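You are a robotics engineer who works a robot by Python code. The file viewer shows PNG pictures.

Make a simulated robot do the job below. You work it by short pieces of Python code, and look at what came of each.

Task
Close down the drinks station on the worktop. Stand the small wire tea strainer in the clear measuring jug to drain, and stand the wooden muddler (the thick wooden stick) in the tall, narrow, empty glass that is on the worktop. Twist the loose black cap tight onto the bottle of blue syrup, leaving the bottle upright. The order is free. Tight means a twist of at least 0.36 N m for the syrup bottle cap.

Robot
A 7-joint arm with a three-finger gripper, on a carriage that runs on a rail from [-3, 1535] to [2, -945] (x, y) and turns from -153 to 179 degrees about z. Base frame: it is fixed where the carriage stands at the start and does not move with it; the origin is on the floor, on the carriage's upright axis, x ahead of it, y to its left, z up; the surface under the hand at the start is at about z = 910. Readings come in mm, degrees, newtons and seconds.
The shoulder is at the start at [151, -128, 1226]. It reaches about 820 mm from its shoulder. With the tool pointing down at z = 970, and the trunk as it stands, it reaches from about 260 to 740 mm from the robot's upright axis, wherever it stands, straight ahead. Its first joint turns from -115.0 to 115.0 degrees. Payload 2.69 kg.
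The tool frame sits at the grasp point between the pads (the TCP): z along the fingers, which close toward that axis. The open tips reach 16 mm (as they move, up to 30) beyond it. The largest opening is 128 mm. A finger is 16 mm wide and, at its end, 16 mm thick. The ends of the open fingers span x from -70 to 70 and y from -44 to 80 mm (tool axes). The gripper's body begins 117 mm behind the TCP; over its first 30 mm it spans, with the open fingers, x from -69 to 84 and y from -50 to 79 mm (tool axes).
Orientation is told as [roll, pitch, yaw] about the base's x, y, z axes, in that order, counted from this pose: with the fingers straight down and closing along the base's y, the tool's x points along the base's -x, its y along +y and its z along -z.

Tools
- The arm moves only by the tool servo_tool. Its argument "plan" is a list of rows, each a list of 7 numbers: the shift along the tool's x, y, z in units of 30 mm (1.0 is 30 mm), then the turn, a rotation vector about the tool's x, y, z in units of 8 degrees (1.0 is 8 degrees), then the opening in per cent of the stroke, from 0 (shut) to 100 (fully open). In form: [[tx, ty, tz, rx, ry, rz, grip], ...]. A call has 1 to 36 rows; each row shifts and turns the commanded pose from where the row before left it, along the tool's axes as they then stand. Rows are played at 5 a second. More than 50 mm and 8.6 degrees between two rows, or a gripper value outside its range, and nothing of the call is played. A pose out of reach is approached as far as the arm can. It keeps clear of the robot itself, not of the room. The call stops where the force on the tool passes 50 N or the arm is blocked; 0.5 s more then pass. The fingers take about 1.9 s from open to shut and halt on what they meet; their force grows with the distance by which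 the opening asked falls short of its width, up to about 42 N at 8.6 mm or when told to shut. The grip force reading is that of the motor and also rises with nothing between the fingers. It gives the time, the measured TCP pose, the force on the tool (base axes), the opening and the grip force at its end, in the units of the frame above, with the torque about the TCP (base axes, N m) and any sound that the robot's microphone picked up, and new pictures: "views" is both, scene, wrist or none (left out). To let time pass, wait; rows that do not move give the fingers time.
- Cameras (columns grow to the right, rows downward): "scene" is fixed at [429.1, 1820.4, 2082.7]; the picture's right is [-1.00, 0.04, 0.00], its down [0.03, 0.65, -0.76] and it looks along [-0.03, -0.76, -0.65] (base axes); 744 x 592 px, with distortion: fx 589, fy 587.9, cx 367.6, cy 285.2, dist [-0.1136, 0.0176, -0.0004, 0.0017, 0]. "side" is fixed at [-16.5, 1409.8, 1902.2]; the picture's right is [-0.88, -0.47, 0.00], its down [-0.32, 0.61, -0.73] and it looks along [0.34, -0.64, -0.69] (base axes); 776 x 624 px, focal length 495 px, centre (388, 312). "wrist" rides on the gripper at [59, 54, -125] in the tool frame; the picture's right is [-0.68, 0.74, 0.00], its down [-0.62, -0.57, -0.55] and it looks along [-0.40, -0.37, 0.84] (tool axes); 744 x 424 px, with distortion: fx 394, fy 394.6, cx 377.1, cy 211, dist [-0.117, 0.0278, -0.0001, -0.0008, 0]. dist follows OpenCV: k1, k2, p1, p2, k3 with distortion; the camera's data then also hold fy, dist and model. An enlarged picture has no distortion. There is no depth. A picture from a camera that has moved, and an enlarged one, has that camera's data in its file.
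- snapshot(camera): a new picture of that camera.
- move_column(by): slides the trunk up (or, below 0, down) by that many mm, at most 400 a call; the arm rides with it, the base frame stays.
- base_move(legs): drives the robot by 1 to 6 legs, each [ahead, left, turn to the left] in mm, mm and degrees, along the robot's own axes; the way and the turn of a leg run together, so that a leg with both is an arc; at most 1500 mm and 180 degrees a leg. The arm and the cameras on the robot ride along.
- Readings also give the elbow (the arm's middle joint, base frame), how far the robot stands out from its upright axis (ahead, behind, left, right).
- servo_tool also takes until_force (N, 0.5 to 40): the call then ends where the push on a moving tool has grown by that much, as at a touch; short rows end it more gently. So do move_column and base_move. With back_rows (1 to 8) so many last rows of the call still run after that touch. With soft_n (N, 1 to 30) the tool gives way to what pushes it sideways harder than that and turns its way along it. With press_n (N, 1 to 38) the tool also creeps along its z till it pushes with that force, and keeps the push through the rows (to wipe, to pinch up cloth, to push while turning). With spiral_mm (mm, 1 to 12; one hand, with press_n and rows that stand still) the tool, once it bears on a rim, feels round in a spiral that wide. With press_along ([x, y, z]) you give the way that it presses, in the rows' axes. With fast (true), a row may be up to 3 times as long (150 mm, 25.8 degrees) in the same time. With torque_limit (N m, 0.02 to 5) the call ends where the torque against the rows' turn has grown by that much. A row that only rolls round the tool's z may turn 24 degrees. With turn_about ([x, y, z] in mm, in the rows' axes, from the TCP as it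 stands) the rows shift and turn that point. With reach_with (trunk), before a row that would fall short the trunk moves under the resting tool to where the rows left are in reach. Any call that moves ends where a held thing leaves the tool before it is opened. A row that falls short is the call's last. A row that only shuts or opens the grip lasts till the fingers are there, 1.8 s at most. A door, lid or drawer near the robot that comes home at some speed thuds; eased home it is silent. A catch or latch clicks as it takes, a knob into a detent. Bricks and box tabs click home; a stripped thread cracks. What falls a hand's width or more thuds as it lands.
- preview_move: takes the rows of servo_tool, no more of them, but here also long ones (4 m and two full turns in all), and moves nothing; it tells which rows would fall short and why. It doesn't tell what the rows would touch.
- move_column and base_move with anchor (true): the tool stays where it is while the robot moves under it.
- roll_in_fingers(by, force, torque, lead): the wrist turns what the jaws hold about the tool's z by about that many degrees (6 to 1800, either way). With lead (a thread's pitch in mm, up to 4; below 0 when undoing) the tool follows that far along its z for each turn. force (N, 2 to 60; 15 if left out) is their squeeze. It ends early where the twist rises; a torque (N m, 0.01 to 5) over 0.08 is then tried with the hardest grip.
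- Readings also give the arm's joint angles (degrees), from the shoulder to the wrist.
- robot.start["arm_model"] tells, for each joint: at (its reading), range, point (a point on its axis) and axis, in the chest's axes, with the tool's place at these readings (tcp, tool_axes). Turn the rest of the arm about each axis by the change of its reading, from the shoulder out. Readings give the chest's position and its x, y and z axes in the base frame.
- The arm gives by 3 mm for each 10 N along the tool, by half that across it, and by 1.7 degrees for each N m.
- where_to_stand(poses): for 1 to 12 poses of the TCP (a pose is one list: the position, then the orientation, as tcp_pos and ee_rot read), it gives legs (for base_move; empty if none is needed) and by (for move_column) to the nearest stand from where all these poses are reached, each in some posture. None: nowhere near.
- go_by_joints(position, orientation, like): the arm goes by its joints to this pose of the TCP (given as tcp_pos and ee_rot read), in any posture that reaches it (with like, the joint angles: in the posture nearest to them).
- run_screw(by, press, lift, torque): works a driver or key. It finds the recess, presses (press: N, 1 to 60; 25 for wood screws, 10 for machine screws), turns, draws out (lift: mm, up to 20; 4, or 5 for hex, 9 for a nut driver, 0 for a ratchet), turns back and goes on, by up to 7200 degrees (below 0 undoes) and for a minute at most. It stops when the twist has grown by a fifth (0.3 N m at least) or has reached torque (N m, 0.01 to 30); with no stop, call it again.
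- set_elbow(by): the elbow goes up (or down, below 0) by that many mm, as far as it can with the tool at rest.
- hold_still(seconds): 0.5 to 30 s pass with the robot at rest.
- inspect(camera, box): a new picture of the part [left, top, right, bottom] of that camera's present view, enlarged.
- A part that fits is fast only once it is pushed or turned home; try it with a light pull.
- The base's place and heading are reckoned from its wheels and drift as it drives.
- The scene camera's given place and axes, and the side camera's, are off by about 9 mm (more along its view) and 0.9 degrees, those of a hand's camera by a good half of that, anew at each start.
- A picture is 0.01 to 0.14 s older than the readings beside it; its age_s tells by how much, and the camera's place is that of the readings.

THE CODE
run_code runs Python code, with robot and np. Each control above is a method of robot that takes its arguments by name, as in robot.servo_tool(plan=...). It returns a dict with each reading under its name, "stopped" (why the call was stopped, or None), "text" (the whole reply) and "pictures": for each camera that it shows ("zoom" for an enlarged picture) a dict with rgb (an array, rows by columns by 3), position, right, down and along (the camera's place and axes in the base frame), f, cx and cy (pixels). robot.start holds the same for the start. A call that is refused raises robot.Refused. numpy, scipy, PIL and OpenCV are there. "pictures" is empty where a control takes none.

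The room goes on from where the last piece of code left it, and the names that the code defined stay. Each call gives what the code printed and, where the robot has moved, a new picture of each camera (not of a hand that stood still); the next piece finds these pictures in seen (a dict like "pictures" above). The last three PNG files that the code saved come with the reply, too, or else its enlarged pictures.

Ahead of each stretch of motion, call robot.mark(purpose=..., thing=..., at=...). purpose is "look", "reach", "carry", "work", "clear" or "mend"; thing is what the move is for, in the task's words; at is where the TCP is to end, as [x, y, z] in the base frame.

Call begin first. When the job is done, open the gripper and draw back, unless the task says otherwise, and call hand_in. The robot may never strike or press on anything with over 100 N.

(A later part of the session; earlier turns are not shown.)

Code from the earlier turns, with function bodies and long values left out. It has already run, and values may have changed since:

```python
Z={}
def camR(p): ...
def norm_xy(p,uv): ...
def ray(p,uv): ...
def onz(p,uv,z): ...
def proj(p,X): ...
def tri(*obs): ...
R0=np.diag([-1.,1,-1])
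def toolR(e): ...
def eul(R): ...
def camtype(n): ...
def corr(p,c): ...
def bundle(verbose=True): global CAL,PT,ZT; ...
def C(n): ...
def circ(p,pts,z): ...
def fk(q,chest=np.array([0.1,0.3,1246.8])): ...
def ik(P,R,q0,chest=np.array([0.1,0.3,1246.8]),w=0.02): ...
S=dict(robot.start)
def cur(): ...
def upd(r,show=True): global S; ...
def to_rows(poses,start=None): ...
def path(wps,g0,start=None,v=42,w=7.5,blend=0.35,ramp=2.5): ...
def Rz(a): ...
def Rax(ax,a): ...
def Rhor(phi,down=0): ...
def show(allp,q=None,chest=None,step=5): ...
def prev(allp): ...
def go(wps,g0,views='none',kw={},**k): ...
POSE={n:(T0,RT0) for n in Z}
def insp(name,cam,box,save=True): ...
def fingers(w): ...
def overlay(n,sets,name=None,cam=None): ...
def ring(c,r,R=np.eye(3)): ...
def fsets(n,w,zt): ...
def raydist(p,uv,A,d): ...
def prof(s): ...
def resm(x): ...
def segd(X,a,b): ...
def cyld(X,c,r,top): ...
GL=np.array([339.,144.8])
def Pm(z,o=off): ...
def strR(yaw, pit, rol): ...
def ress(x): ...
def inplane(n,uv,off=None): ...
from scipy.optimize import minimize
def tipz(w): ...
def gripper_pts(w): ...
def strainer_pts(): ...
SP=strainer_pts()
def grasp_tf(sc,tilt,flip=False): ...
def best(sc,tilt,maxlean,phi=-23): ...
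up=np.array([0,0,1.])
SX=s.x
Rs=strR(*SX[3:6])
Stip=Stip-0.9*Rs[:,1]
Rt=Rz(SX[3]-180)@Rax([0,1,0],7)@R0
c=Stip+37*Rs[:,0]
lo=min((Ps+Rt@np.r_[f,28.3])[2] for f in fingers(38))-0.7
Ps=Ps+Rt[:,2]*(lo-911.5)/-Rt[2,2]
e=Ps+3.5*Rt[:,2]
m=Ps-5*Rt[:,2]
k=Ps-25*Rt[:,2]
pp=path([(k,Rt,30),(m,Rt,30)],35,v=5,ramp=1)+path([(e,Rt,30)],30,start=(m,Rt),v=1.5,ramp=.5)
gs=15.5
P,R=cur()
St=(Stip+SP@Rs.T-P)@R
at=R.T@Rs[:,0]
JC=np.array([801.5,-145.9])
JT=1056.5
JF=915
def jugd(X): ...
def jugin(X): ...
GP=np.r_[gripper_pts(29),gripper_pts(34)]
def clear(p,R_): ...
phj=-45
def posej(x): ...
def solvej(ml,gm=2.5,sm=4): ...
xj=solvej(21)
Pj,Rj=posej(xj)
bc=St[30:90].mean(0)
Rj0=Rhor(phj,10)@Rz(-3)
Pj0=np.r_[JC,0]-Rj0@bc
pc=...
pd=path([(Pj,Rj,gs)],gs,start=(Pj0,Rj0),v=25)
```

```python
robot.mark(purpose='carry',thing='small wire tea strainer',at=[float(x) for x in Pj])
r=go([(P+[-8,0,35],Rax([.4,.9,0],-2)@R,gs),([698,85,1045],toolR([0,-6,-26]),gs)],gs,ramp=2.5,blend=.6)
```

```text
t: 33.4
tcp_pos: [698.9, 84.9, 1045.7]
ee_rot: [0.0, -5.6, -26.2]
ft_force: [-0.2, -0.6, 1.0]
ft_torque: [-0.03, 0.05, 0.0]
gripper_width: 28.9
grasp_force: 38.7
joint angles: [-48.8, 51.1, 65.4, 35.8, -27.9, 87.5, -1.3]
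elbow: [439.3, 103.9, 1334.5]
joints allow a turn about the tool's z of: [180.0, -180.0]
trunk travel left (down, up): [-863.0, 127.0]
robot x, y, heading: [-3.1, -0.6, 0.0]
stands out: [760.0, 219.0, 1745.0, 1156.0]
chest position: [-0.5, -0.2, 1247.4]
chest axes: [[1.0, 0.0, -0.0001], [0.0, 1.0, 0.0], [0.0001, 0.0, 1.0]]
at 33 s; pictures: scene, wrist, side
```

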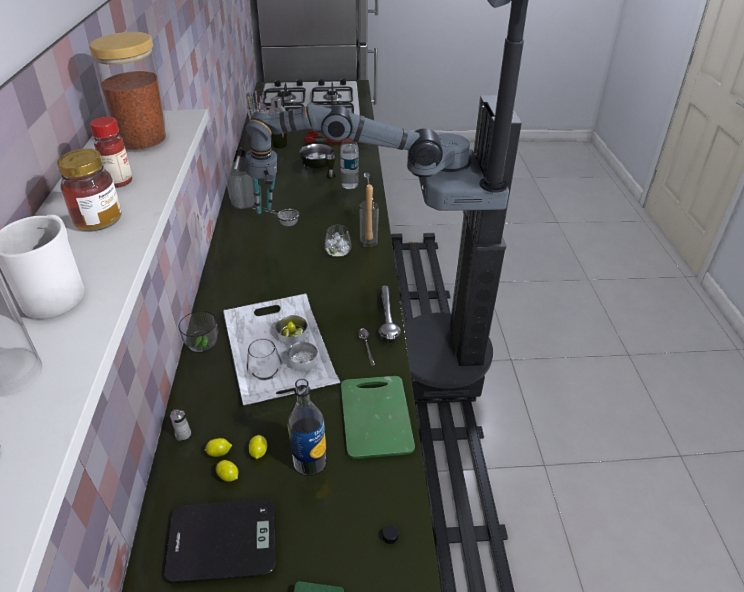

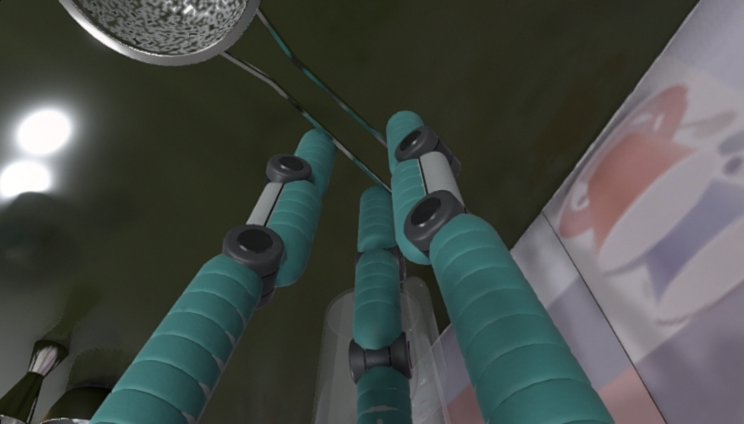

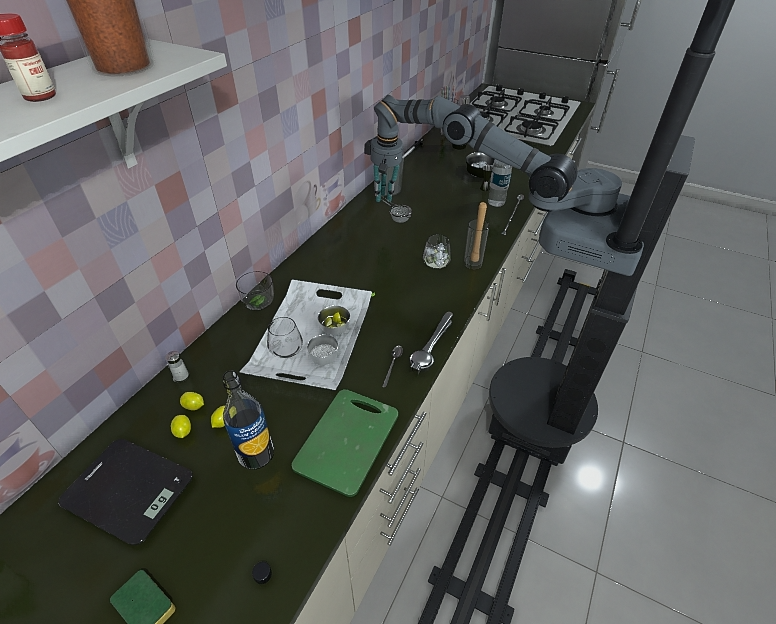

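```python
P,R=cur();q0=np.array(S['joint angles'])
pc=path([([715,40,1135],toolR([0,-26,-31]),gs),(Pj0+[-22,40,12],toolR([0,-68,-43]),gs),(Pj0,Rj0,gs)],gs,ramp=3,blend=.7)
show(pc+pd,step=4)
for j1 in (-45,-30):
    q1,e=ik(Pj0,Rj0,np.array([j1,-j1+5,45,95,-115,65,100.]));print(q1,e)
    for t in np.linspace(0,1,9):
        p,r_,J=fk(q0+(q1-q0)*t);X=p+St@r_.T
        print(p.round(),clear(p,r_),'xmax',max(X[:,0].max(),(p+GP[:,:3]@r_.T)[:,0].max()).round(),J[3].round())
    show(pd,q=q1,step=4)
```

```text
0 [ 700.   82. 1051.] [-50.  52.  65.  36. -28.  87.  -1.] 0.0 sh [ 161.  120. 1247.] el [ 435.  108. 1338.] wr [ 671.   97. 1329.]
4 [ 721.   25. 1139.] [-71.  77.  59.  36. -35.  71.  12.] 0.0 sh [ 110.  149. 1247.] el [ 373.  123. 1366.] wr [ 607.  101. 1383.]
8 [ 758.  -63. 1211.] [-84.  92.  67.  23. -53.  53.  33.] 0.0 sh [  75.  156. 1247.] el [ 350.  119. 1329.] wr [ 581.   88. 1366.]
12 [ 795. -139. 1230.] [-79.  90.  85.   2. -78.  42.  56.] 0.0 sh [  89.  154. 1247.] el [ 373.   99. 1237.] wr [ 600.   55. 1284.]
16 [ 797. -140. 1188.] [-79.  90.  90.   2. -84.  41.  63.] 0.0 sh [  91.  154. 1247.] el [ 373.   99. 1213.] wr [ 603.   54. 1241.]
20 [ 798. -136. 1096.] [-75.  86.  99.   2. -94.  39.  75.] 0.0 sh [ 100.  152. 1247.] el [ 373.  101. 1167.] wr [ 605.   58. 1157.]
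22 [ 798. -135. 1077.] [-74.  84. 101.   2. -96.  39.  77.] 0.0 sh [ 103.  151. 1247.] el [ 374.  101. 1158.] wr [ 605.   58. 1140.]
[ -42.81   50.08   47.91   85.62 -138.75   54.61  125.03] 0.009013284224518517
[ 700.   86. 1045.] [ 154.5 -330.3   79.    91.2] xmax 742.0 [ 439.  107. 1335.]
[ 692.   10. 1051.] [  94.5 -280.    65.9   83.4] xmax 732.0 [ 437.  103. 1345.]
[ 688.  -58. 1072.] [  52.3 -226.6   65.8   72.2] xmax 728.0 [ 434.   99. 1355.]
[ 693. -112. 1103.] [  31.3 -173.8   78.4   59.5] xmax 730.0 [ 431.   95. 1365.]
[ 705. -151. 1140.] [  56.  -125.6  101.4   47. ] xmax 741.0 [ 428.   91. 1375.]
[ 724. -173. 1176.] [ 95.1 -81.8 125.1  35.8] xmax 760.0 [ 424.   87. 1385.]
[ 749. -177. 1205.] [117.7  13.8 144.9  26.7] xmax 784.0 [ 420.   84. 1395.]
[ 774. -166. 1224.] [133.5  18.  159.1  20.4] xmax 809.0 [ 415.   80. 1404.]
[ 797. -142. 1230.] [141.7  35.1 163.5  17.2] xmax 831.0 [ 410.   77. 1413.]
0 [ 797. -142. 1225.] [ -43.   50.   49.   85. -139.   55.  125.] 0.0 sh [ 175.  107. 1247.] el [ 411.   77. 1411.] wr [ 602.   53. 1274.]
4 [ 797. -138. 1142.] [ -43.   50.   59.   84. -145.   60.  131.] 0.0 sh [ 174.  107. 1247.] el [ 437.   76. 1364.] wr [ 604.   56. 1199.]
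8 [ 798. -135. 1077.] [ -42.   48.   68.   80. -148.   63.  133.] 0.0 sh [ 176.  105. 1247.] el [ 454.   75. 1321.] wr [ 605.   58. 1140.]
[ -30.01   33.72   44.08   94.16 -140.06   60.24  126.65] 0.00979165820636322
[ 700.   86. 1045.] [ 154.5 -330.3   79.    91.2] xmax 742.0 [ 439.  107. 1335.]
[ 689.   11. 1050.] [  97.6 -283.4   66.8   84.3] xmax 731.0 [ 439.  102. 1347.]
[ 684.  -56. 1070.] [  57.4 -232.7   66.6   73.5] xmax 727.0 [ 439.   97. 1360.]
[ 687. -110. 1102.] [  35.6 -181.5   78.9   61. ] xmax 726.0 [ 438.   92. 1372.]
[ 700. -150. 1138.] [  55.1 -133.6  101.3   48.4] xmax 736.0 [ 436.   87. 1384.]
[ 720. -173. 1174.] [ 93.  -88.8 125.   36.9] xmax 756.0 [ 433.   81. 1396.]
[ 746. -178. 1204.] [117.6  15.9 144.5  27.4] xmax 782.0 [ 430.   76. 1407.]
[ 773. -167. 1223.] [132.2  17.3 158.7  20.7] xmax 808.0 [ 425.   70. 1418.]
[ 797. -142. 1230.] [141.7  35.1 163.5  17.2] xmax 831.0 [ 421.   64. 1429.]
0 [ 797. -142. 1225.] [ -30.   34.   45.   94. -140.   61.  127.] 0.0 sh [ 195.   78. 1247.] el [ 422.   64. 1427.] wr [ 602.   53. 1274.]
4 [ 797. -138. 1142.] [ -30.   33.   56.   93. -146.   66.  132.] 0.0 sh [ 195.   78. 1247.] el [ 452.   64. 1380.] wr [ 604.   56. 1199.]
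8 [ 798. -135. 1077.] [ -29.   32.   65.   89. -149.   69.  135.] 0.0 sh [ 196.   77. 1247.] el [ 472.   64. 1335.] wr [ 605.   58. 1140.]
at 33 s; pictures: none, as the robot has not moved
```

```python
def jointpath(Pe,Re,j1):
    q1,e=ik(Pe,Re,np.array([j1,-j1+5,45,95,-115,65,100.]));m=[]
    for t in np.linspace(0,1,25):
        p,r_,J=fk(q0+(q1-q0)*t);X=p+St@r_.T;Gx=p+GP[:,:3]@r_.T
        m.append([cyld(X,JC,60,JT).min(),(cyld(Gx,JC,60,JT)-GP[:,3]).min(),cyld(np.r_[X,Gx],JC+[0,90],15,1045).min()])
    return q1,np.min(m,0)
for d in ([0,0,0],[0,0,25],[-5,10,25],[-10,25,25],[-10,25,40]):
    for Re in (Rj0,Rhor(-48,20)@Rz(-3)):
        q1,m=jointpath(Pj0+d,Re,-35);print(d,q1.round(),m)
```

```text
[0, 0, 0] [ -35.   40.   45.   92. -140.   58.  126.] [14.55 33.24 61.55]
[0, 0, 0] [ -31.   35.   42.   84. -114.   49.  107.] [ 5.13 28.81 43.74]
[0, 0, 25] [ -34.   39.   42.   91. -136.   56.  123.] [23.48 34.46 56.82]
[0, 0, 25] [ -30.   34.   40.   83. -109.   48.  101.] [17.32 36.78 42.55]
[-5, 10, 25] [ -35.   39.   42.   92. -136.   57.  123.] [25.65 37.6  58.83]
[-5, 10, 25] [ -32.   34.   39.   84. -109.   49.  102.] [21.56 39.47 44.77]
[-10, 25, 25] [ -37.   39.   41.   93. -135.   59.  122.] [27.75 41.94 61.13]
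[-10, 25, 25] [ -33.   34.   38.   85. -109.   51.  102.] [27.57 43.86 47.6 ]
[-10, 25, 40] [ -37.   39.   39.   93. -133.   57.  120.] [32.79 43.18 58.71]
[-10, 25, 40] [ -33.   34.   37.   84. -106.   51.   98.] [35.4  48.77 47.82]
at 33 s; pictures: none, as the robot has not moved
```

```python
Pe=Pj0+[-10,25,40];q1,m=jointpath(Pe,Rj0,-35)
robot.mark(purpose='carry',thing='small wire tea strainer',at=[float(x) for x in Pj])
r=upd(robot.go_by_joints(position=[float(x) for x in Pe],orientation=[float(x) for x in eul(Rj0)],like=[float(x) for x in q1]))
insp('s9','scene',[185,105,315,215]);insp('d9','side',[325,90,455,205])
Z['w9']=robot.snapshot(camera='wrist')['pictures']['wrist'];POSE['w9']=cur()
def ssets(n):
    P,R=POSE[n];X=P+St@R.T
    return [(np.r_[X[30:90:3],X[30:31]],(255,0,0)),(X[0:30:2],(255,0,0)),(X[-3],(255,0,0)),(ring([*JC,JT],59.3),(255,255,0)),(ring([*JC,JF],48.5),(255,255,0))]
for n in ('s9','d9','w9'): overlay(n,ssets(n))
```

```text
t: 36.9
tcp_pos: [785.3, -117.4, 1270.7]
ee_rot: [-17.0, -79.6, -27.5]
ft_force: [0.4, 0.4, -0.6]
ft_torque: [0.0, 0.0, -0.02]
gripper_width: 28.9
grasp_force: 38.4
joint angles: [-37.3, 39.9, 39.1, 92.2, -133.0, 56.6, 119.5]
elbow: [394.7, 86.8, 1448.2]
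trunk travel left (down, up): [-863.0, 127.0]
robot x, y, heading: [-3.1, -0.6, 0.0]
stands out: [829.0, 218.0, 1745.0, 1156.0]
chest position: [1.1, -0.3, 1246.4]
chest axes: [[1.0, 0.0, 0.0], [0.0, 1.0, 0.0], [0.0, 0.0, 1.0]]
at 37 s; pictures: scene, wrist, side, s9_o.png, d9_o.png, w9_o.png
```

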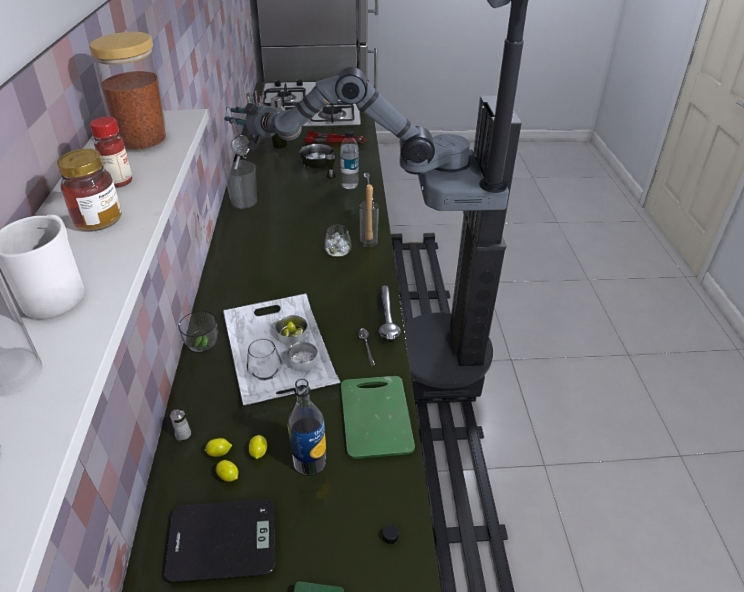

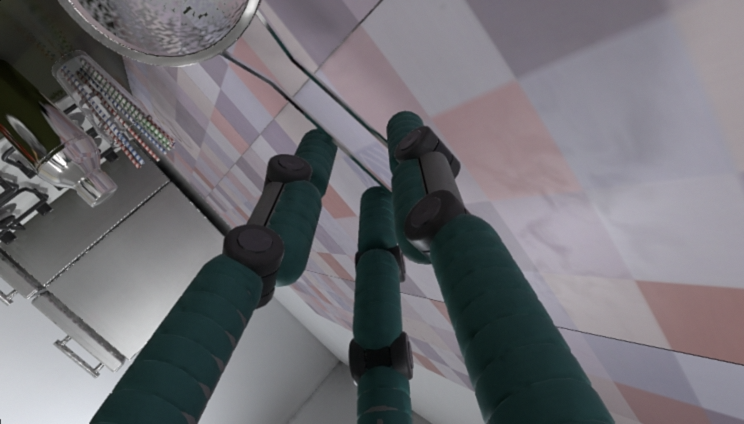

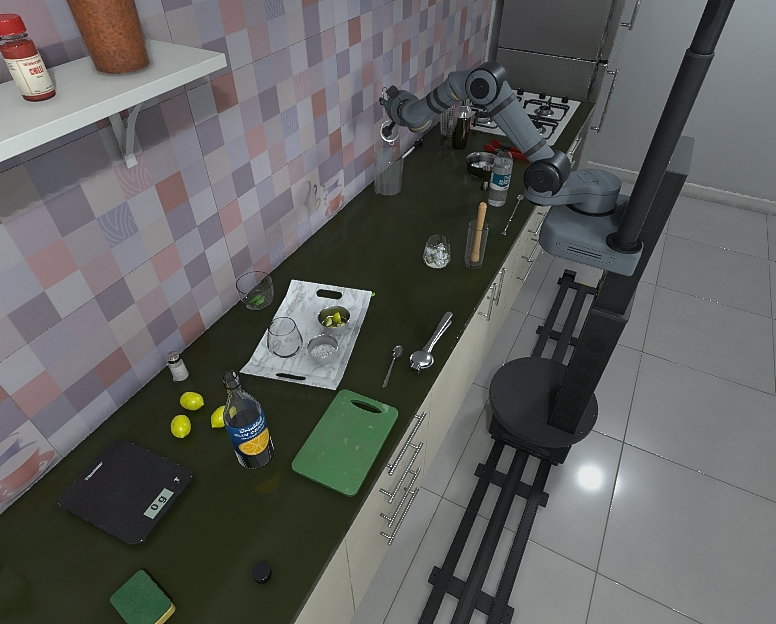

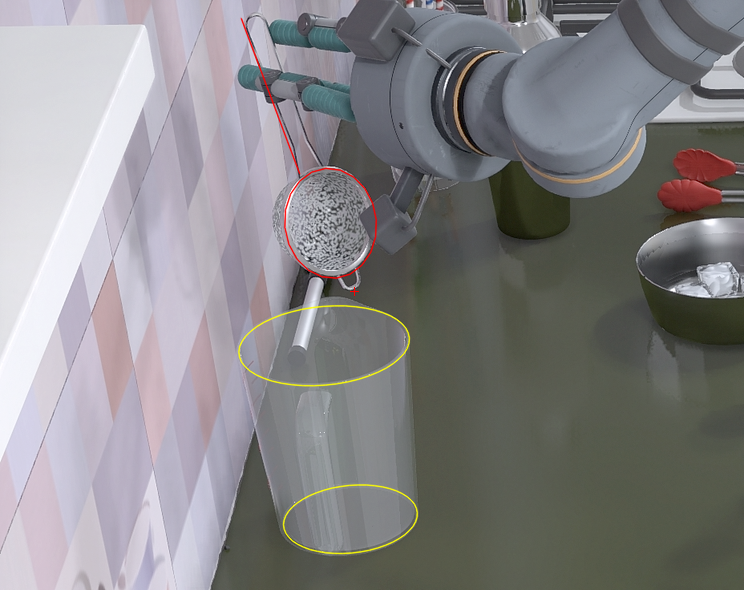

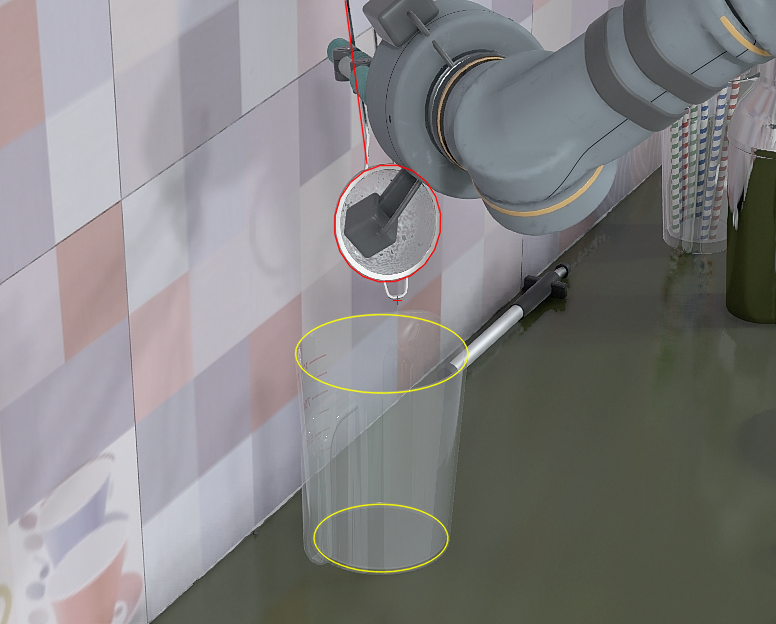

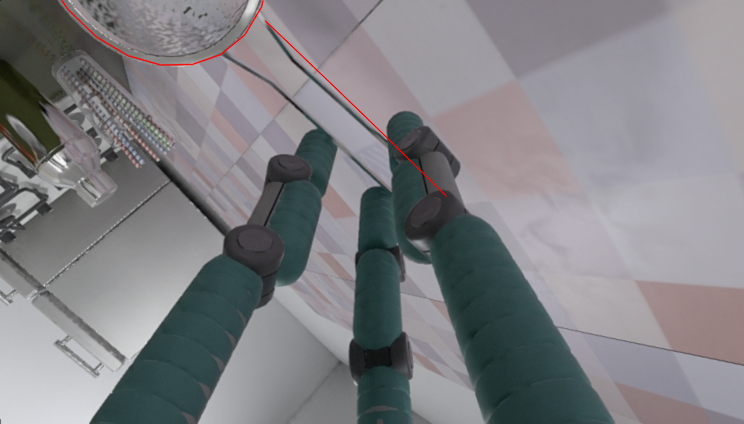

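```python
hd=np.array([np.cos(np.radians(phj)),np.sin(np.radians(phj)),0]);ld=np.array([-hd[1],hd[0],0])
def solvej2(hmin,gm=2,sm=3):
    def cons(x):
        p,R=posej(x);hk=p+R@St[-3]-np.r_[JC,0]
        return np.r_[jugd(p+GP[:,:3]@R.T)-GP[:,3]-gm,jugin(p+St@R.T)-sm,hk@hd-hmin,2-abs(x[4])]
    def obj(x):
        p,R=posej(x);return (p+St@R.T)[:,2].min()-JF
    out=[]
    for x0 in ([0,0,20,5,0],[-5,10,10,3,0],[10,-10,10,8,0]):
        s=minimize(obj,x0,constraints={'type':'ineq','fun':cons},method='COBYLA',options=dict(rhobeg=2,maxiter=400))
        if cons(s.x).min()>-.2: out.append((s.fun,s.x))
    return min(out,key=lambda a:a[0])[1]
for h in (-20,-12,-5,0):
    x=solvej2(h);p,R_=posej(x);print(h,x,clear(p,R_),'hook',(p+R_@St[-3])-np.r_[JC,0])
```

```text
-20 [ 14.14 -23.39 -17.31  18.6   -2.  ] [ 2.  10.3 11.8 25.6] hook [-17.94  10.35 926.81]
-12 [ 12.4  -22.7  -12.27  14.82  -2.  ] [ 2.   5.7 14.1 21.8] hook [-12.8    4.17 929.1 ]
-5 [ 16.25 -20.4   -8.96  12.56  -2.  ] [ 2.   3.  16.1 19.6] hook [ -4.78   2.3  931.07]
0 [  9.88 -14.38  -2.2    7.34  -2.  ] [ 2.   3.  20.6 14.4] hook [ -1.41  -1.41 935.64]
at 37 s; pictures: none, as the robot has not moved
```

```python
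xj=solvej2(-5);Pj,Rj=posej(xj)
Pk=Pj-3*hd+[0,0,12]
pd=path([(Pj0+[3,-3,-8],Rj0,gs),(Pk,Rj,gs)],gs,v=28,ramp=3,blend=.5)
cl=np.array([clear(p,r_) for p,r_,_ in pd]);print(cl.T)
show(pd,step=20)
if cl[:,0].min()>5 and cl[:,1].min()>5:
    robot.mark(purpose='carry',thing='small wire tea strainer',at=[float(x) for x in Pj])
    r=upd(robot.servo_tool(plan=to_rows(pd)))
    if not r['stopped']:
        r=go([(Pj,Rj,gs)],gs,v=3,ramp=1,kw=dict(until_force=2.0))
    print(clear(*cur()))
    insp('s10','scene',[200,135,300,215]);insp('d10','side',[340,120,440,205]);
```

```text
[[176.1 165.1 146.7 124.3 100.5  73.7  47.   25.2  12.9   9.3]
 [ 59.3  48.8  34.4  28.8  24.5  19.5  14.5  10.1   7.4   6.5]
 [200.7 189.1 169.5 145.1 119.8  93.8  67.5  45.6  32.5  28.1]
 [ 17.2  17.2  17.3  17.6  17.9  18.3  18.8  19.3  19.5  19.6]]
0 [ 786. -120. 1267.] [ -37.   40.   39.   93. -134.   57.  121.] 0.0 sh [ 186.   95. 1246.] el [ 395.   85. 1446.] wr [ 591.   75. 1315.]
9 [ 816. -164. 1093.] [ -31.   38.   66.   82. -149.   63.  137.] 0.0 sh [ 195.   81. 1246.] el [ 469.   48. 1332.] wr [ 622.   29. 1154.]
t: 39.2
tcp_pos: [816.6, -162.9, 1090.2]
ee_rot: [-8.5, -77.2, -36.3]
ft_force: [-0.5, -0.5, 0.2]
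ft_torque: [-0.02, 0.0, -0.03]
gripper_width: 28.9
grasp_force: 39.2
joint angles: [-30.3, 36.9, 66.0, 81.7, -148.1, 62.7, 136.7]
elbow: [470.1, 48.3, 1333.0]
joints allow a turn about the tool's z of: [90.0, -300.0]
trunk travel left (down, up): [-863.0, 127.0]
robot x, y, heading: [-3.1, -0.6, 0.0]
stands out: [859.0, 219.0, 1745.0, 1156.0]
chest position: [1.1, -0.1, 1246.4]
chest axes: [[1.0, 0.0, 0.0], [0.0, 1.0, -0.0001], [0.0, 0.0001, 1.0]]
t: 40.6
tcp_pos: [818.2, -167.2, 1083.9]
ee_rot: [-8.6, -77.2, -36.0]
ft_force: [-0.3, 0.0, 0.5]
ft_torque: [0.01, -0.02, -0.02]
gripper_width: 28.9
grasp_force: 38.7
joint angles: [-29.7, 36.6, 67.5, 80.6, -148.8, 62.9, 137.2]
elbow: [471.1, 42.5, 1324.4]
joints allow a turn about the tool's z of: [90.0, -310.0]
trunk travel left (down, up): [-863.0, 127.0]
robot x, y, heading: [-3.1, -0.6, 0.0]
stands out: [861.0, 219.0, 1745.0, 1156.0]
chest position: [1.0, -0.3, 1246.4]
chest axes: [[1.0, 0.0, 0.0001], [0.0, 1.0, 0.0], [-0.0001, 0.0, 1.0]]
[ 1.4  2.6 19.  19.7]
at 41 s; pictures: scene, wrist, side, s10.png, d10.png
```

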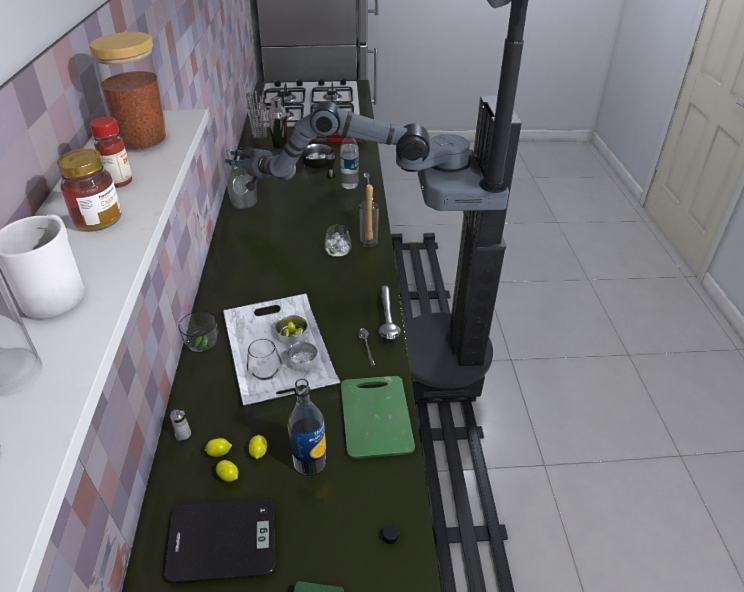

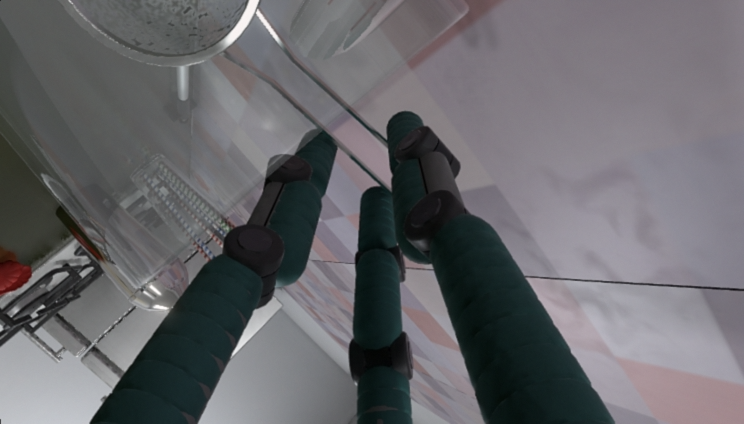

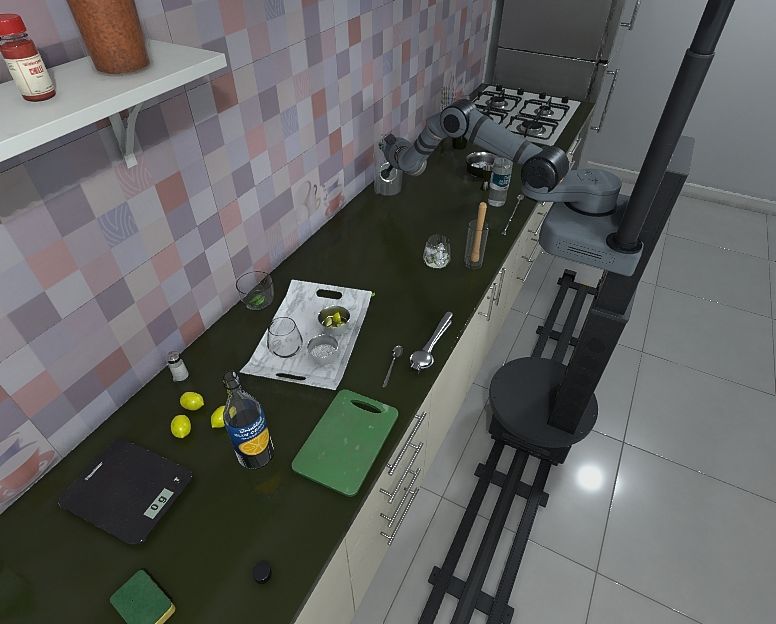

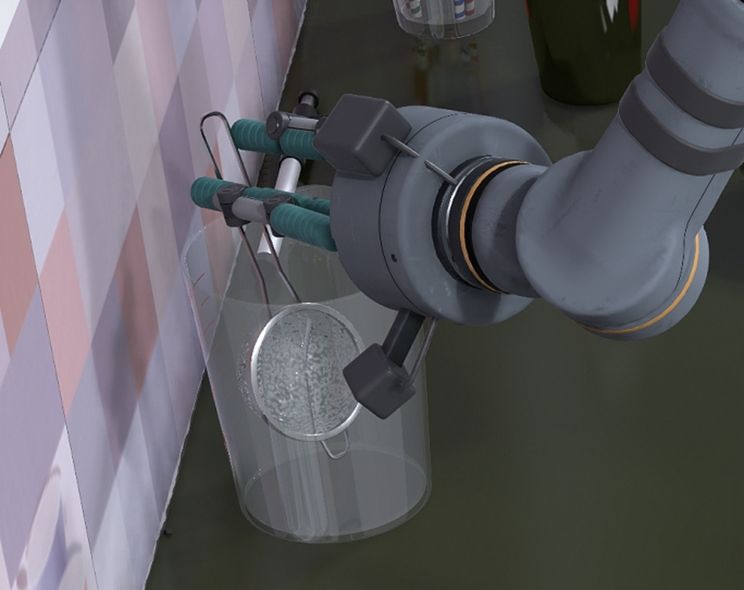

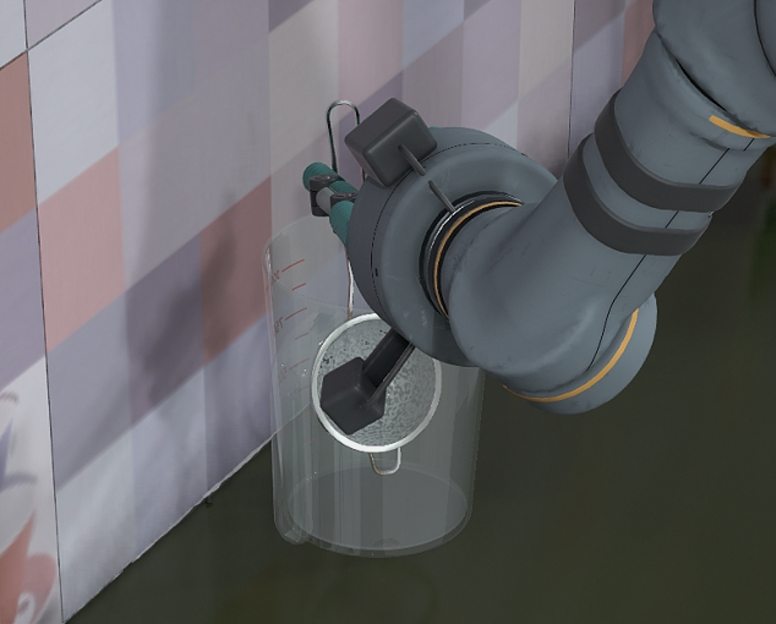

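```python
P,R=cur();zb=-R[:,2]
pp=[(P+1*zb-1*up,R,21),(P+1.5*zb-2*up,R,21),(P+1.5*zb-2*up,R,24),(P+1.5*zb-2*up,R,26.7),(P+1.5*zb-2*up,R,26.7)]
pp+=path([(P+22*zb+6*up,R,29),(P+55*zb+75*up,R,36)],26.7,start=pp[-1][:2],v=25,ramp=3,blend=.5)
print(np.array([clear(p,r_)[0] for p,r_,_ in pp]))
robot.mark(purpose='clear',thing='small wire tea strainer',at=[float(x) for x in pp[-1][0]])
r=upd(robot.servo_tool(plan=to_rows(pp)))
insp('s11','scene',[200,135,300,215]);insp('d11','side',[340,120,440,205]);
```

```text
[ 2.1  2.5  2.5  2.5  2.5  5.4 11.3 21.7 40.4 54.7 68.8 77.8 80.9]
t: 43.9
tcp_pos: [780.4, -128.5, 1171.8]
ee_rot: [-8.2, -77.2, -36.5]
ft_force: [-0.3, -0.2, -0.1]
ft_torque: [0.0, 0.0, 0.01]
gripper_width: 44.4
grasp_force: 0.0
joint angles: [-36.5, 40.7, 49.5, 96.4, -144.5, 62.5, 134.2]
elbow: [426.2, 75.4, 1405.1]
joints allow a turn about the tool's z of: [40.0, -300.0]
trunk travel left (down, up): [-863.0, 127.0]
robot x, y, heading: [-3.1, -0.6, 0.0]
stands out: [828.0, 219.0, 1745.0, 1156.0]
chest position: [1.0, -0.2, 1246.4]
chest axes: [[1.0, 0.0, 0.0001], [0.0, 1.0, 0.0], [-0.0001, 0.0, 1.0]]
at 44 s; pictures: scene, wrist, side, s11.png, d11.png
```

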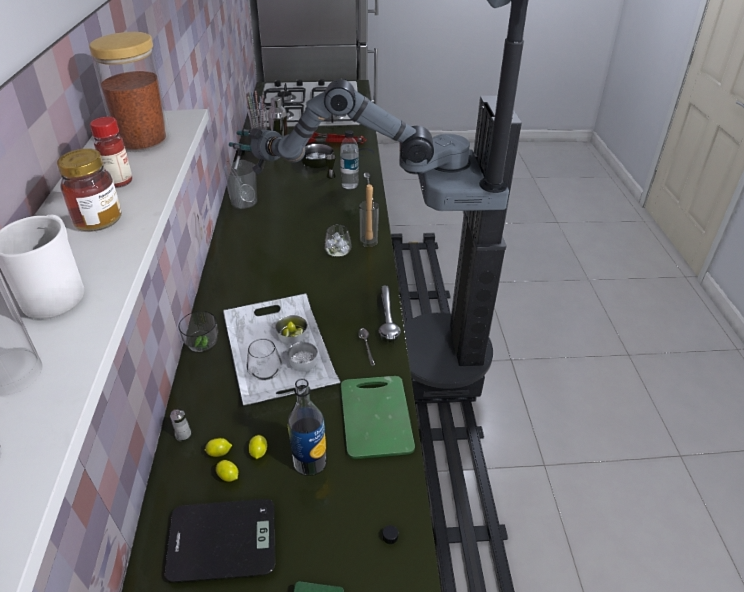

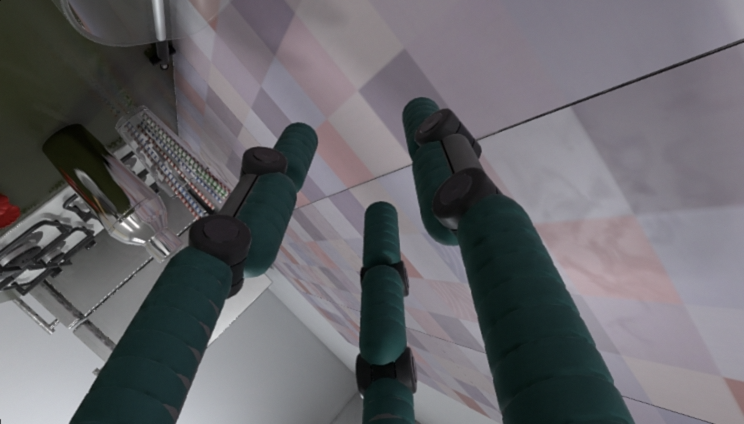

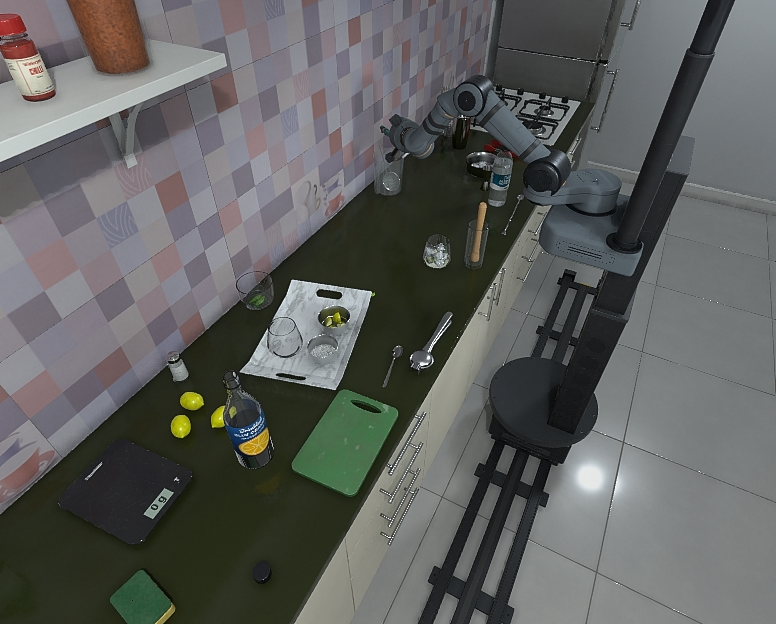

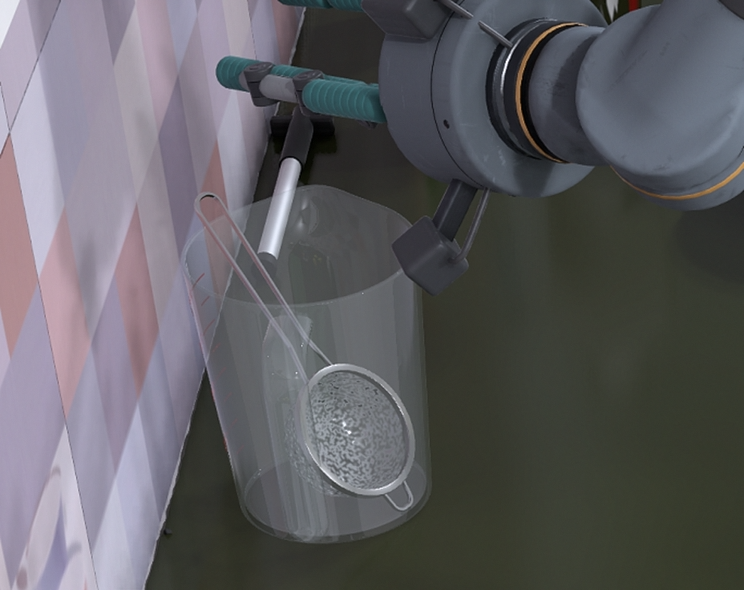

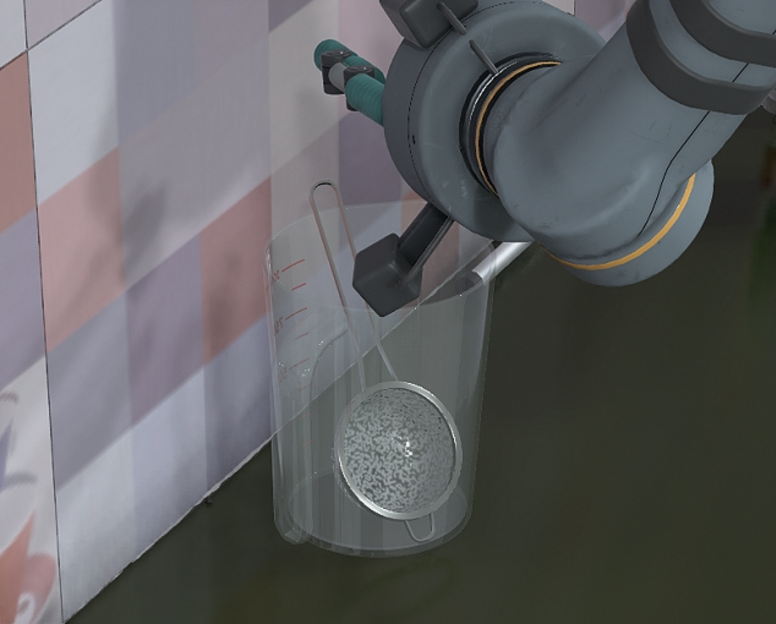

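```python
a=tri((C('s11'),(205,194)),(C('d11'),(322,182)))[0];b=tri((C('s11'),(406,510)),(C('d11'),(425,541)))[0]
print(a,b,np.linalg.norm(a-b),np.degrees(np.arccos((a-b)[2]/np.linalg.norm(a-b))))
CAP=PT['cap_top'].copy();BT=PT['bot_top'].copy();print(CAP,BT)
q0=np.array(S['joint angles']);G45=gripper_pts(45)
for yb,zt_,yaw in ((800,1080,160),(800,1140,160),(850,1120,160)):
    Pe=np.array([CAP[0]+1.6,CAP[1]-yb,zt_]);Re=toolR([0,0,yaw])
    q1,e=ik(Pe,Re,np.array([-50,0,25,90,-20,75,-125.]));print(yb,zt_,q1,e)
    for t in np.linspace(0,1,9):
        p,r_,J=fk(q0+(q1-q0)*t);Gx=p+G45[:,:3]@r_.T
        print(p.round(),'jug',(cyld(Gx,JC,75,1075)-G45[:,3]).min().round(),'mud',(cyld(Gx,GL,45,1130)-G45[:,3]).min().round(),'zmin',Gx[:,2].min().round(),'xmax',Gx[:,0].max().round())
    pp=path([(Pe*[1,1,0]+[0,0,943],Re,40)],40,start=(Pe,Re));pp+=path([(Pe*[1,1,0]+[0,0,1100],Re,0),([BT[0],BT[1]-yb,1250],Re,0),([BT[0],BT[1]-yb,1200],Re,0)],0,start=pp[-1][:2])
    show(pp,q=q1,step=5)
```

```text
[ 852.79 -180.14 1071.53] [ 763.79 -127.8   913.31] 188.9280587305256 33.1291178696772
[ 349.12 1214.13  929.5 ] [ 519.45 1020.42 1182.89]
800 1080 [ -53.98   -1.37   25.07  107.57  -14.68   55.28 -119.34] 0.007043561755074788
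[ 780. -128. 1172.] jug 58.0 mud 301.0 zmin 1138.0 xmax 818.0
[ 757.  -76. 1161.] jug 54.0 mud 260.0 zmin 1127.0 xmax 789.0
[ 725.  -17. 1144.] jug 68.0 mud 213.0 zmin 1112.0 xmax 755.0
[ 686.   49. 1123.] jug 124.0 mud 149.0 zmin 1086.0 xmax 723.0
[ 638.  121. 1103.] jug 198.0 mud 103.0 zmin 1065.0 xmax 675.0
[ 580.  196. 1086.] jug 287.0 mud 89.0 zmin 1052.0 xmax 610.0
[ 512.  272. 1074.] jug 388.0 mud 99.0 zmin 1046.0 xmax 538.0
[ 435.  346. 1072.] jug 500.0 mud 120.0 zmin 1043.0 xmax 470.0
[ 351.  414. 1080.] jug 555.0 mud 155.0 zmin 1056.0 xmax 401.0
0 [ 351.  414. 1072.] [ -54.   -1.   26.  108.  -14.   53. -119.] 0.0 sh [ 153.  127. 1246.] el [ 242.  256. 1490.] wr [ 351.  414. 1352.]
5 [351. 414. 943.] [ -55.    0.   45.  113.   -7.   26. -112.] 0.0 sh [ 151.  129. 1246.] el [ 281.  315. 1425.] wr [ 351.  414. 1223.]
10 [ 354.  410. 1092.] [ -53.   -1.   24.  107.  -16.   58. -121.] 0.0 sh [ 154.  126. 1246.] el [ 239.  246. 1496.] wr [ 354.  410. 1372.]
15 [ 462.  287. 1198.] [ -36.    1.   14.   94.  -25.   86. -150.] 0.0 sh [ 187.   93. 1246.] el [ 272.  152. 1517.] wr [ 462.  287. 1478.]
20 [ 519.  220. 1200.] [ -28.    3.   17.   89.  -26.   88. -161.] 0.0 sh [ 200.   73. 1246.] el [ 307.  123. 1511.] wr [ 519.  220. 1480.]
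800 1140 [ -53.33   -2.31   19.56  100.33  -19.53   70.7  -123.9 ] 0.003065980428606634
[ 780. -128. 1172.] jug 58.0 mud 301.0 zmin 1138.0 xmax 818.0
[ 760.  -80. 1179.] jug 72.0 mud 266.0 zmin 1139.0 xmax 793.0
[ 731.  -25. 1176.] jug 83.0 mud 225.0 zmin 1146.0 xmax 759.0
[ 694.   38. 1165.] jug 132.0 mud 165.0 zmin 1128.0 xmax 730.0
[ 649.  108. 1151.] jug 195.0 mud 125.0 zmin 1112.0 xmax 687.0
[ 592.  184. 1136.] jug 277.0 mud 119.0 zmin 1102.0 xmax 625.0
[ 524.  263. 1127.] jug 376.0 mud 131.0 zmin 1098.0 xmax 548.0
[ 444.  342. 1127.] jug 493.0 mud 135.0 zmin 1097.0 xmax 478.0
[ 351.  414. 1140.] jug 573.0 mud 181.0 zmin 1116.0 xmax 401.0
0 [ 351.  414. 1133.] [ -53.   -2.   20.  101.  -19.   69. -123.] 0.0 sh [ 154.  126. 1246.] el [ 228.  234. 1504.] wr [ 351.  414. 1413.]
5 [351. 414. 971.] [ -55.   -0.   40.  113.   -8.   31. -113.] 0.0 sh [ 151.  128. 1246.] el [ 273.  302. 1443.] wr [ 351.  414. 1251.]
10 [ 351.  414. 1015.] [ -55.   -1.   33.  112.  -10.   40. -115.] 0.0 sh [ 152.  128. 1246.] el [ 259.  282. 1467.] wr [ 351.  414. 1295.]
15 [ 416.  339. 1158.] [ -44.   -0.   16.  102.  -21.   74. -137.] 0.0 sh [ 175.  108. 1246.] el [ 255.  185. 1514.] wr [ 416.  339. 1438.]
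20 [ 518.  222. 1229.] [ -27.    2.   17.   83.  -29.   97. -164.] 0.0 sh [ 200.   72. 1246.] el [ 305.  121. 1512.] wr [ 518.  222. 1509.]
22 [ 519.  220. 1200.] [ -28.    3.   17.   89.  -26.   88. -161.] 0.0 sh [ 200.   73. 1246.] el [ 307.  123. 1511.] wr [ 519.  220. 1480.]
850 1120 [ -50.92   -0.71   14.09  114.18  -16.26   60.52 -124.65] 0.006989772950073602
[ 780. -128. 1172.] jug 58.0 mud 301.0 zmin 1138.0 xmax 818.0
[ 753.  -83. 1172.] jug 65.0 mud 261.0 zmin 1135.0 xmax 786.0
[ 719.  -32. 1163.] jug 72.0 mud 212.0 zmin 1132.0 xmax 749.0
[ 678.   27. 1150.] jug 125.0 mud 148.0 zmin 1112.0 xmax 714.0
[ 629.   91. 1134.] jug 188.0 mud 105.0 zmin 1096.0 xmax 666.0
[ 572.  159. 1120.] jug 266.0 mud 98.0 zmin 1087.0 xmax 602.0
[ 506.  230. 1111.] jug 359.0 mud 97.0 zmin 1082.0 xmax 531.0
[ 432.  300. 1110.] jug 466.0 mud 92.0 zmin 1081.0 xmax 467.0
[ 351.  364. 1120.] jug 531.0 mud 129.0 zmin 1096.0 xmax 401.0
0 [ 351.  364. 1112.] [ -51.   -1.   15.  115.  -16.   58. -124.] 0.0 sh [ 160.  122. 1246.] el [ 226.  206. 1515.] wr [ 351.  364. 1392.]
5 [351. 364. 951.] [ -53.    2.   40.  124.   -5.   19. -114.] 0.0 sh [ 156.  125. 1246.] el [ 289.  288. 1445.] wr [ 351.  364. 1231.]
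10 [ 351.  364. 1055.] [ -52.    0.   22.  121.  -11.   43. -120.] 0.0 sh [ 158.  123. 1246.] el [ 245.  232. 1500.] wr [ 351.  364. 1335.]
15 [ 439.  263. 1178.] [ -36.    1.    9.  106.  -22.   77. -147.] 0.0 sh [ 188.   92. 1246.] el [ 252.  135. 1525.] wr [ 439.  263. 1458.]
20 [ 519.  170. 1208.] [ -23.    3.   13.   93.  -26.   88. -167.] 0.0 sh [ 206.   61. 1246.] el [ 299.   93. 1518.] wr [ 519.  170. 1488.]
21 [ 519.  170. 1200.] [ -23.    4.   13.   95.  -25.   86. -166.] 0.0 sh [ 206.   61. 1246.] el [ 300.   94. 1518.] wr [ 519.  170. 1480.]
at 44 s; pictures: none, as the robot has not moved
```

```python
yb=800;Pe=np.array([CAP[0]+1.6,CAP[1]-yb,1080]);Rc=toolR([0,0,160])
q1,e=ik(Pe,Rc,np.array([-50,0,25,90,-20,75,-125.]))
robot.mark(purpose='reach',thing='loose black cap',at=[float(CAP[0]),float(CAP[1]),943.])
r=upd(robot.go_by_joints(position=[float(x) for x in Pe],orientation=[0,0,160],like=[float(x) for x in q1]))
if not r['stopped'] and np.abs(np.array(r['joint angles'])-q1).max()<15:
    r=upd(robot.base_move(legs=[[-1.6,yb,0]]))
    insp('s12','scene',[310,420,480,570]);insp('d12','side',[150,470,330,615]);
```

```text
t: 49.1
tcp_pos: [350.2, 414.7, 1079.8]
ee_rot: [0.0, 0.2, 159.8]
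ft_force: [-0.5, -0.5, -0.2]
ft_torque: [-0.04, -0.02, -0.01]
gripper_width: 44.4
grasp_force: 0.0
joint angles: [-50.3, -6.8, 25.2, 107.4, -14.8, 55.3, -117.3]
elbow: [244.9, 249.4, 1490.3]
trunk travel left (down, up): [-863.0, 127.0]
robot x, y, heading: [-3.1, -0.6, 0.0]
stands out: [414.0, 218.0, 1745.0, 1156.0]
chest position: [1.1, -0.3, 1246.8]
chest axes: [[1.0, 0.0, 0.0], [0.0, 1.0, 0.0], [0.0, 0.0, 1.0]]
t: 53.9
tcp_pos: [342.4, 1225.8, 1080.9]
ee_rot: [0.0, 0.0, 161.1]
ft_force: [-0.3, -0.4, 0.5]
ft_torque: [0.01, 0.0, 0.0]
gripper_width: 44.4
grasp_force: 0.0
joint angles: [-50.2, -6.9, 25.1, 107.4, -14.9, 55.4, -117.7]
elbow: [238.0, 1062.0, 1491.6]
trunk travel left (down, up): [-863.0, 127.0]
robot x, y, heading: [-2.1, 805.3, 0.5]
stands out: [414.0, 218.0, 939.0, 1964.0]
chest position: [-1.6, 806.5, 1245.3]
chest axes: [[0.9999, 0.0146, 0.0001], [-0.0146, 0.9999, 0.0003], [-0.0001, -0.0003, 1.0]]
at 54 s; pictures: scene, wrist, side, s12.png, d12.png
```

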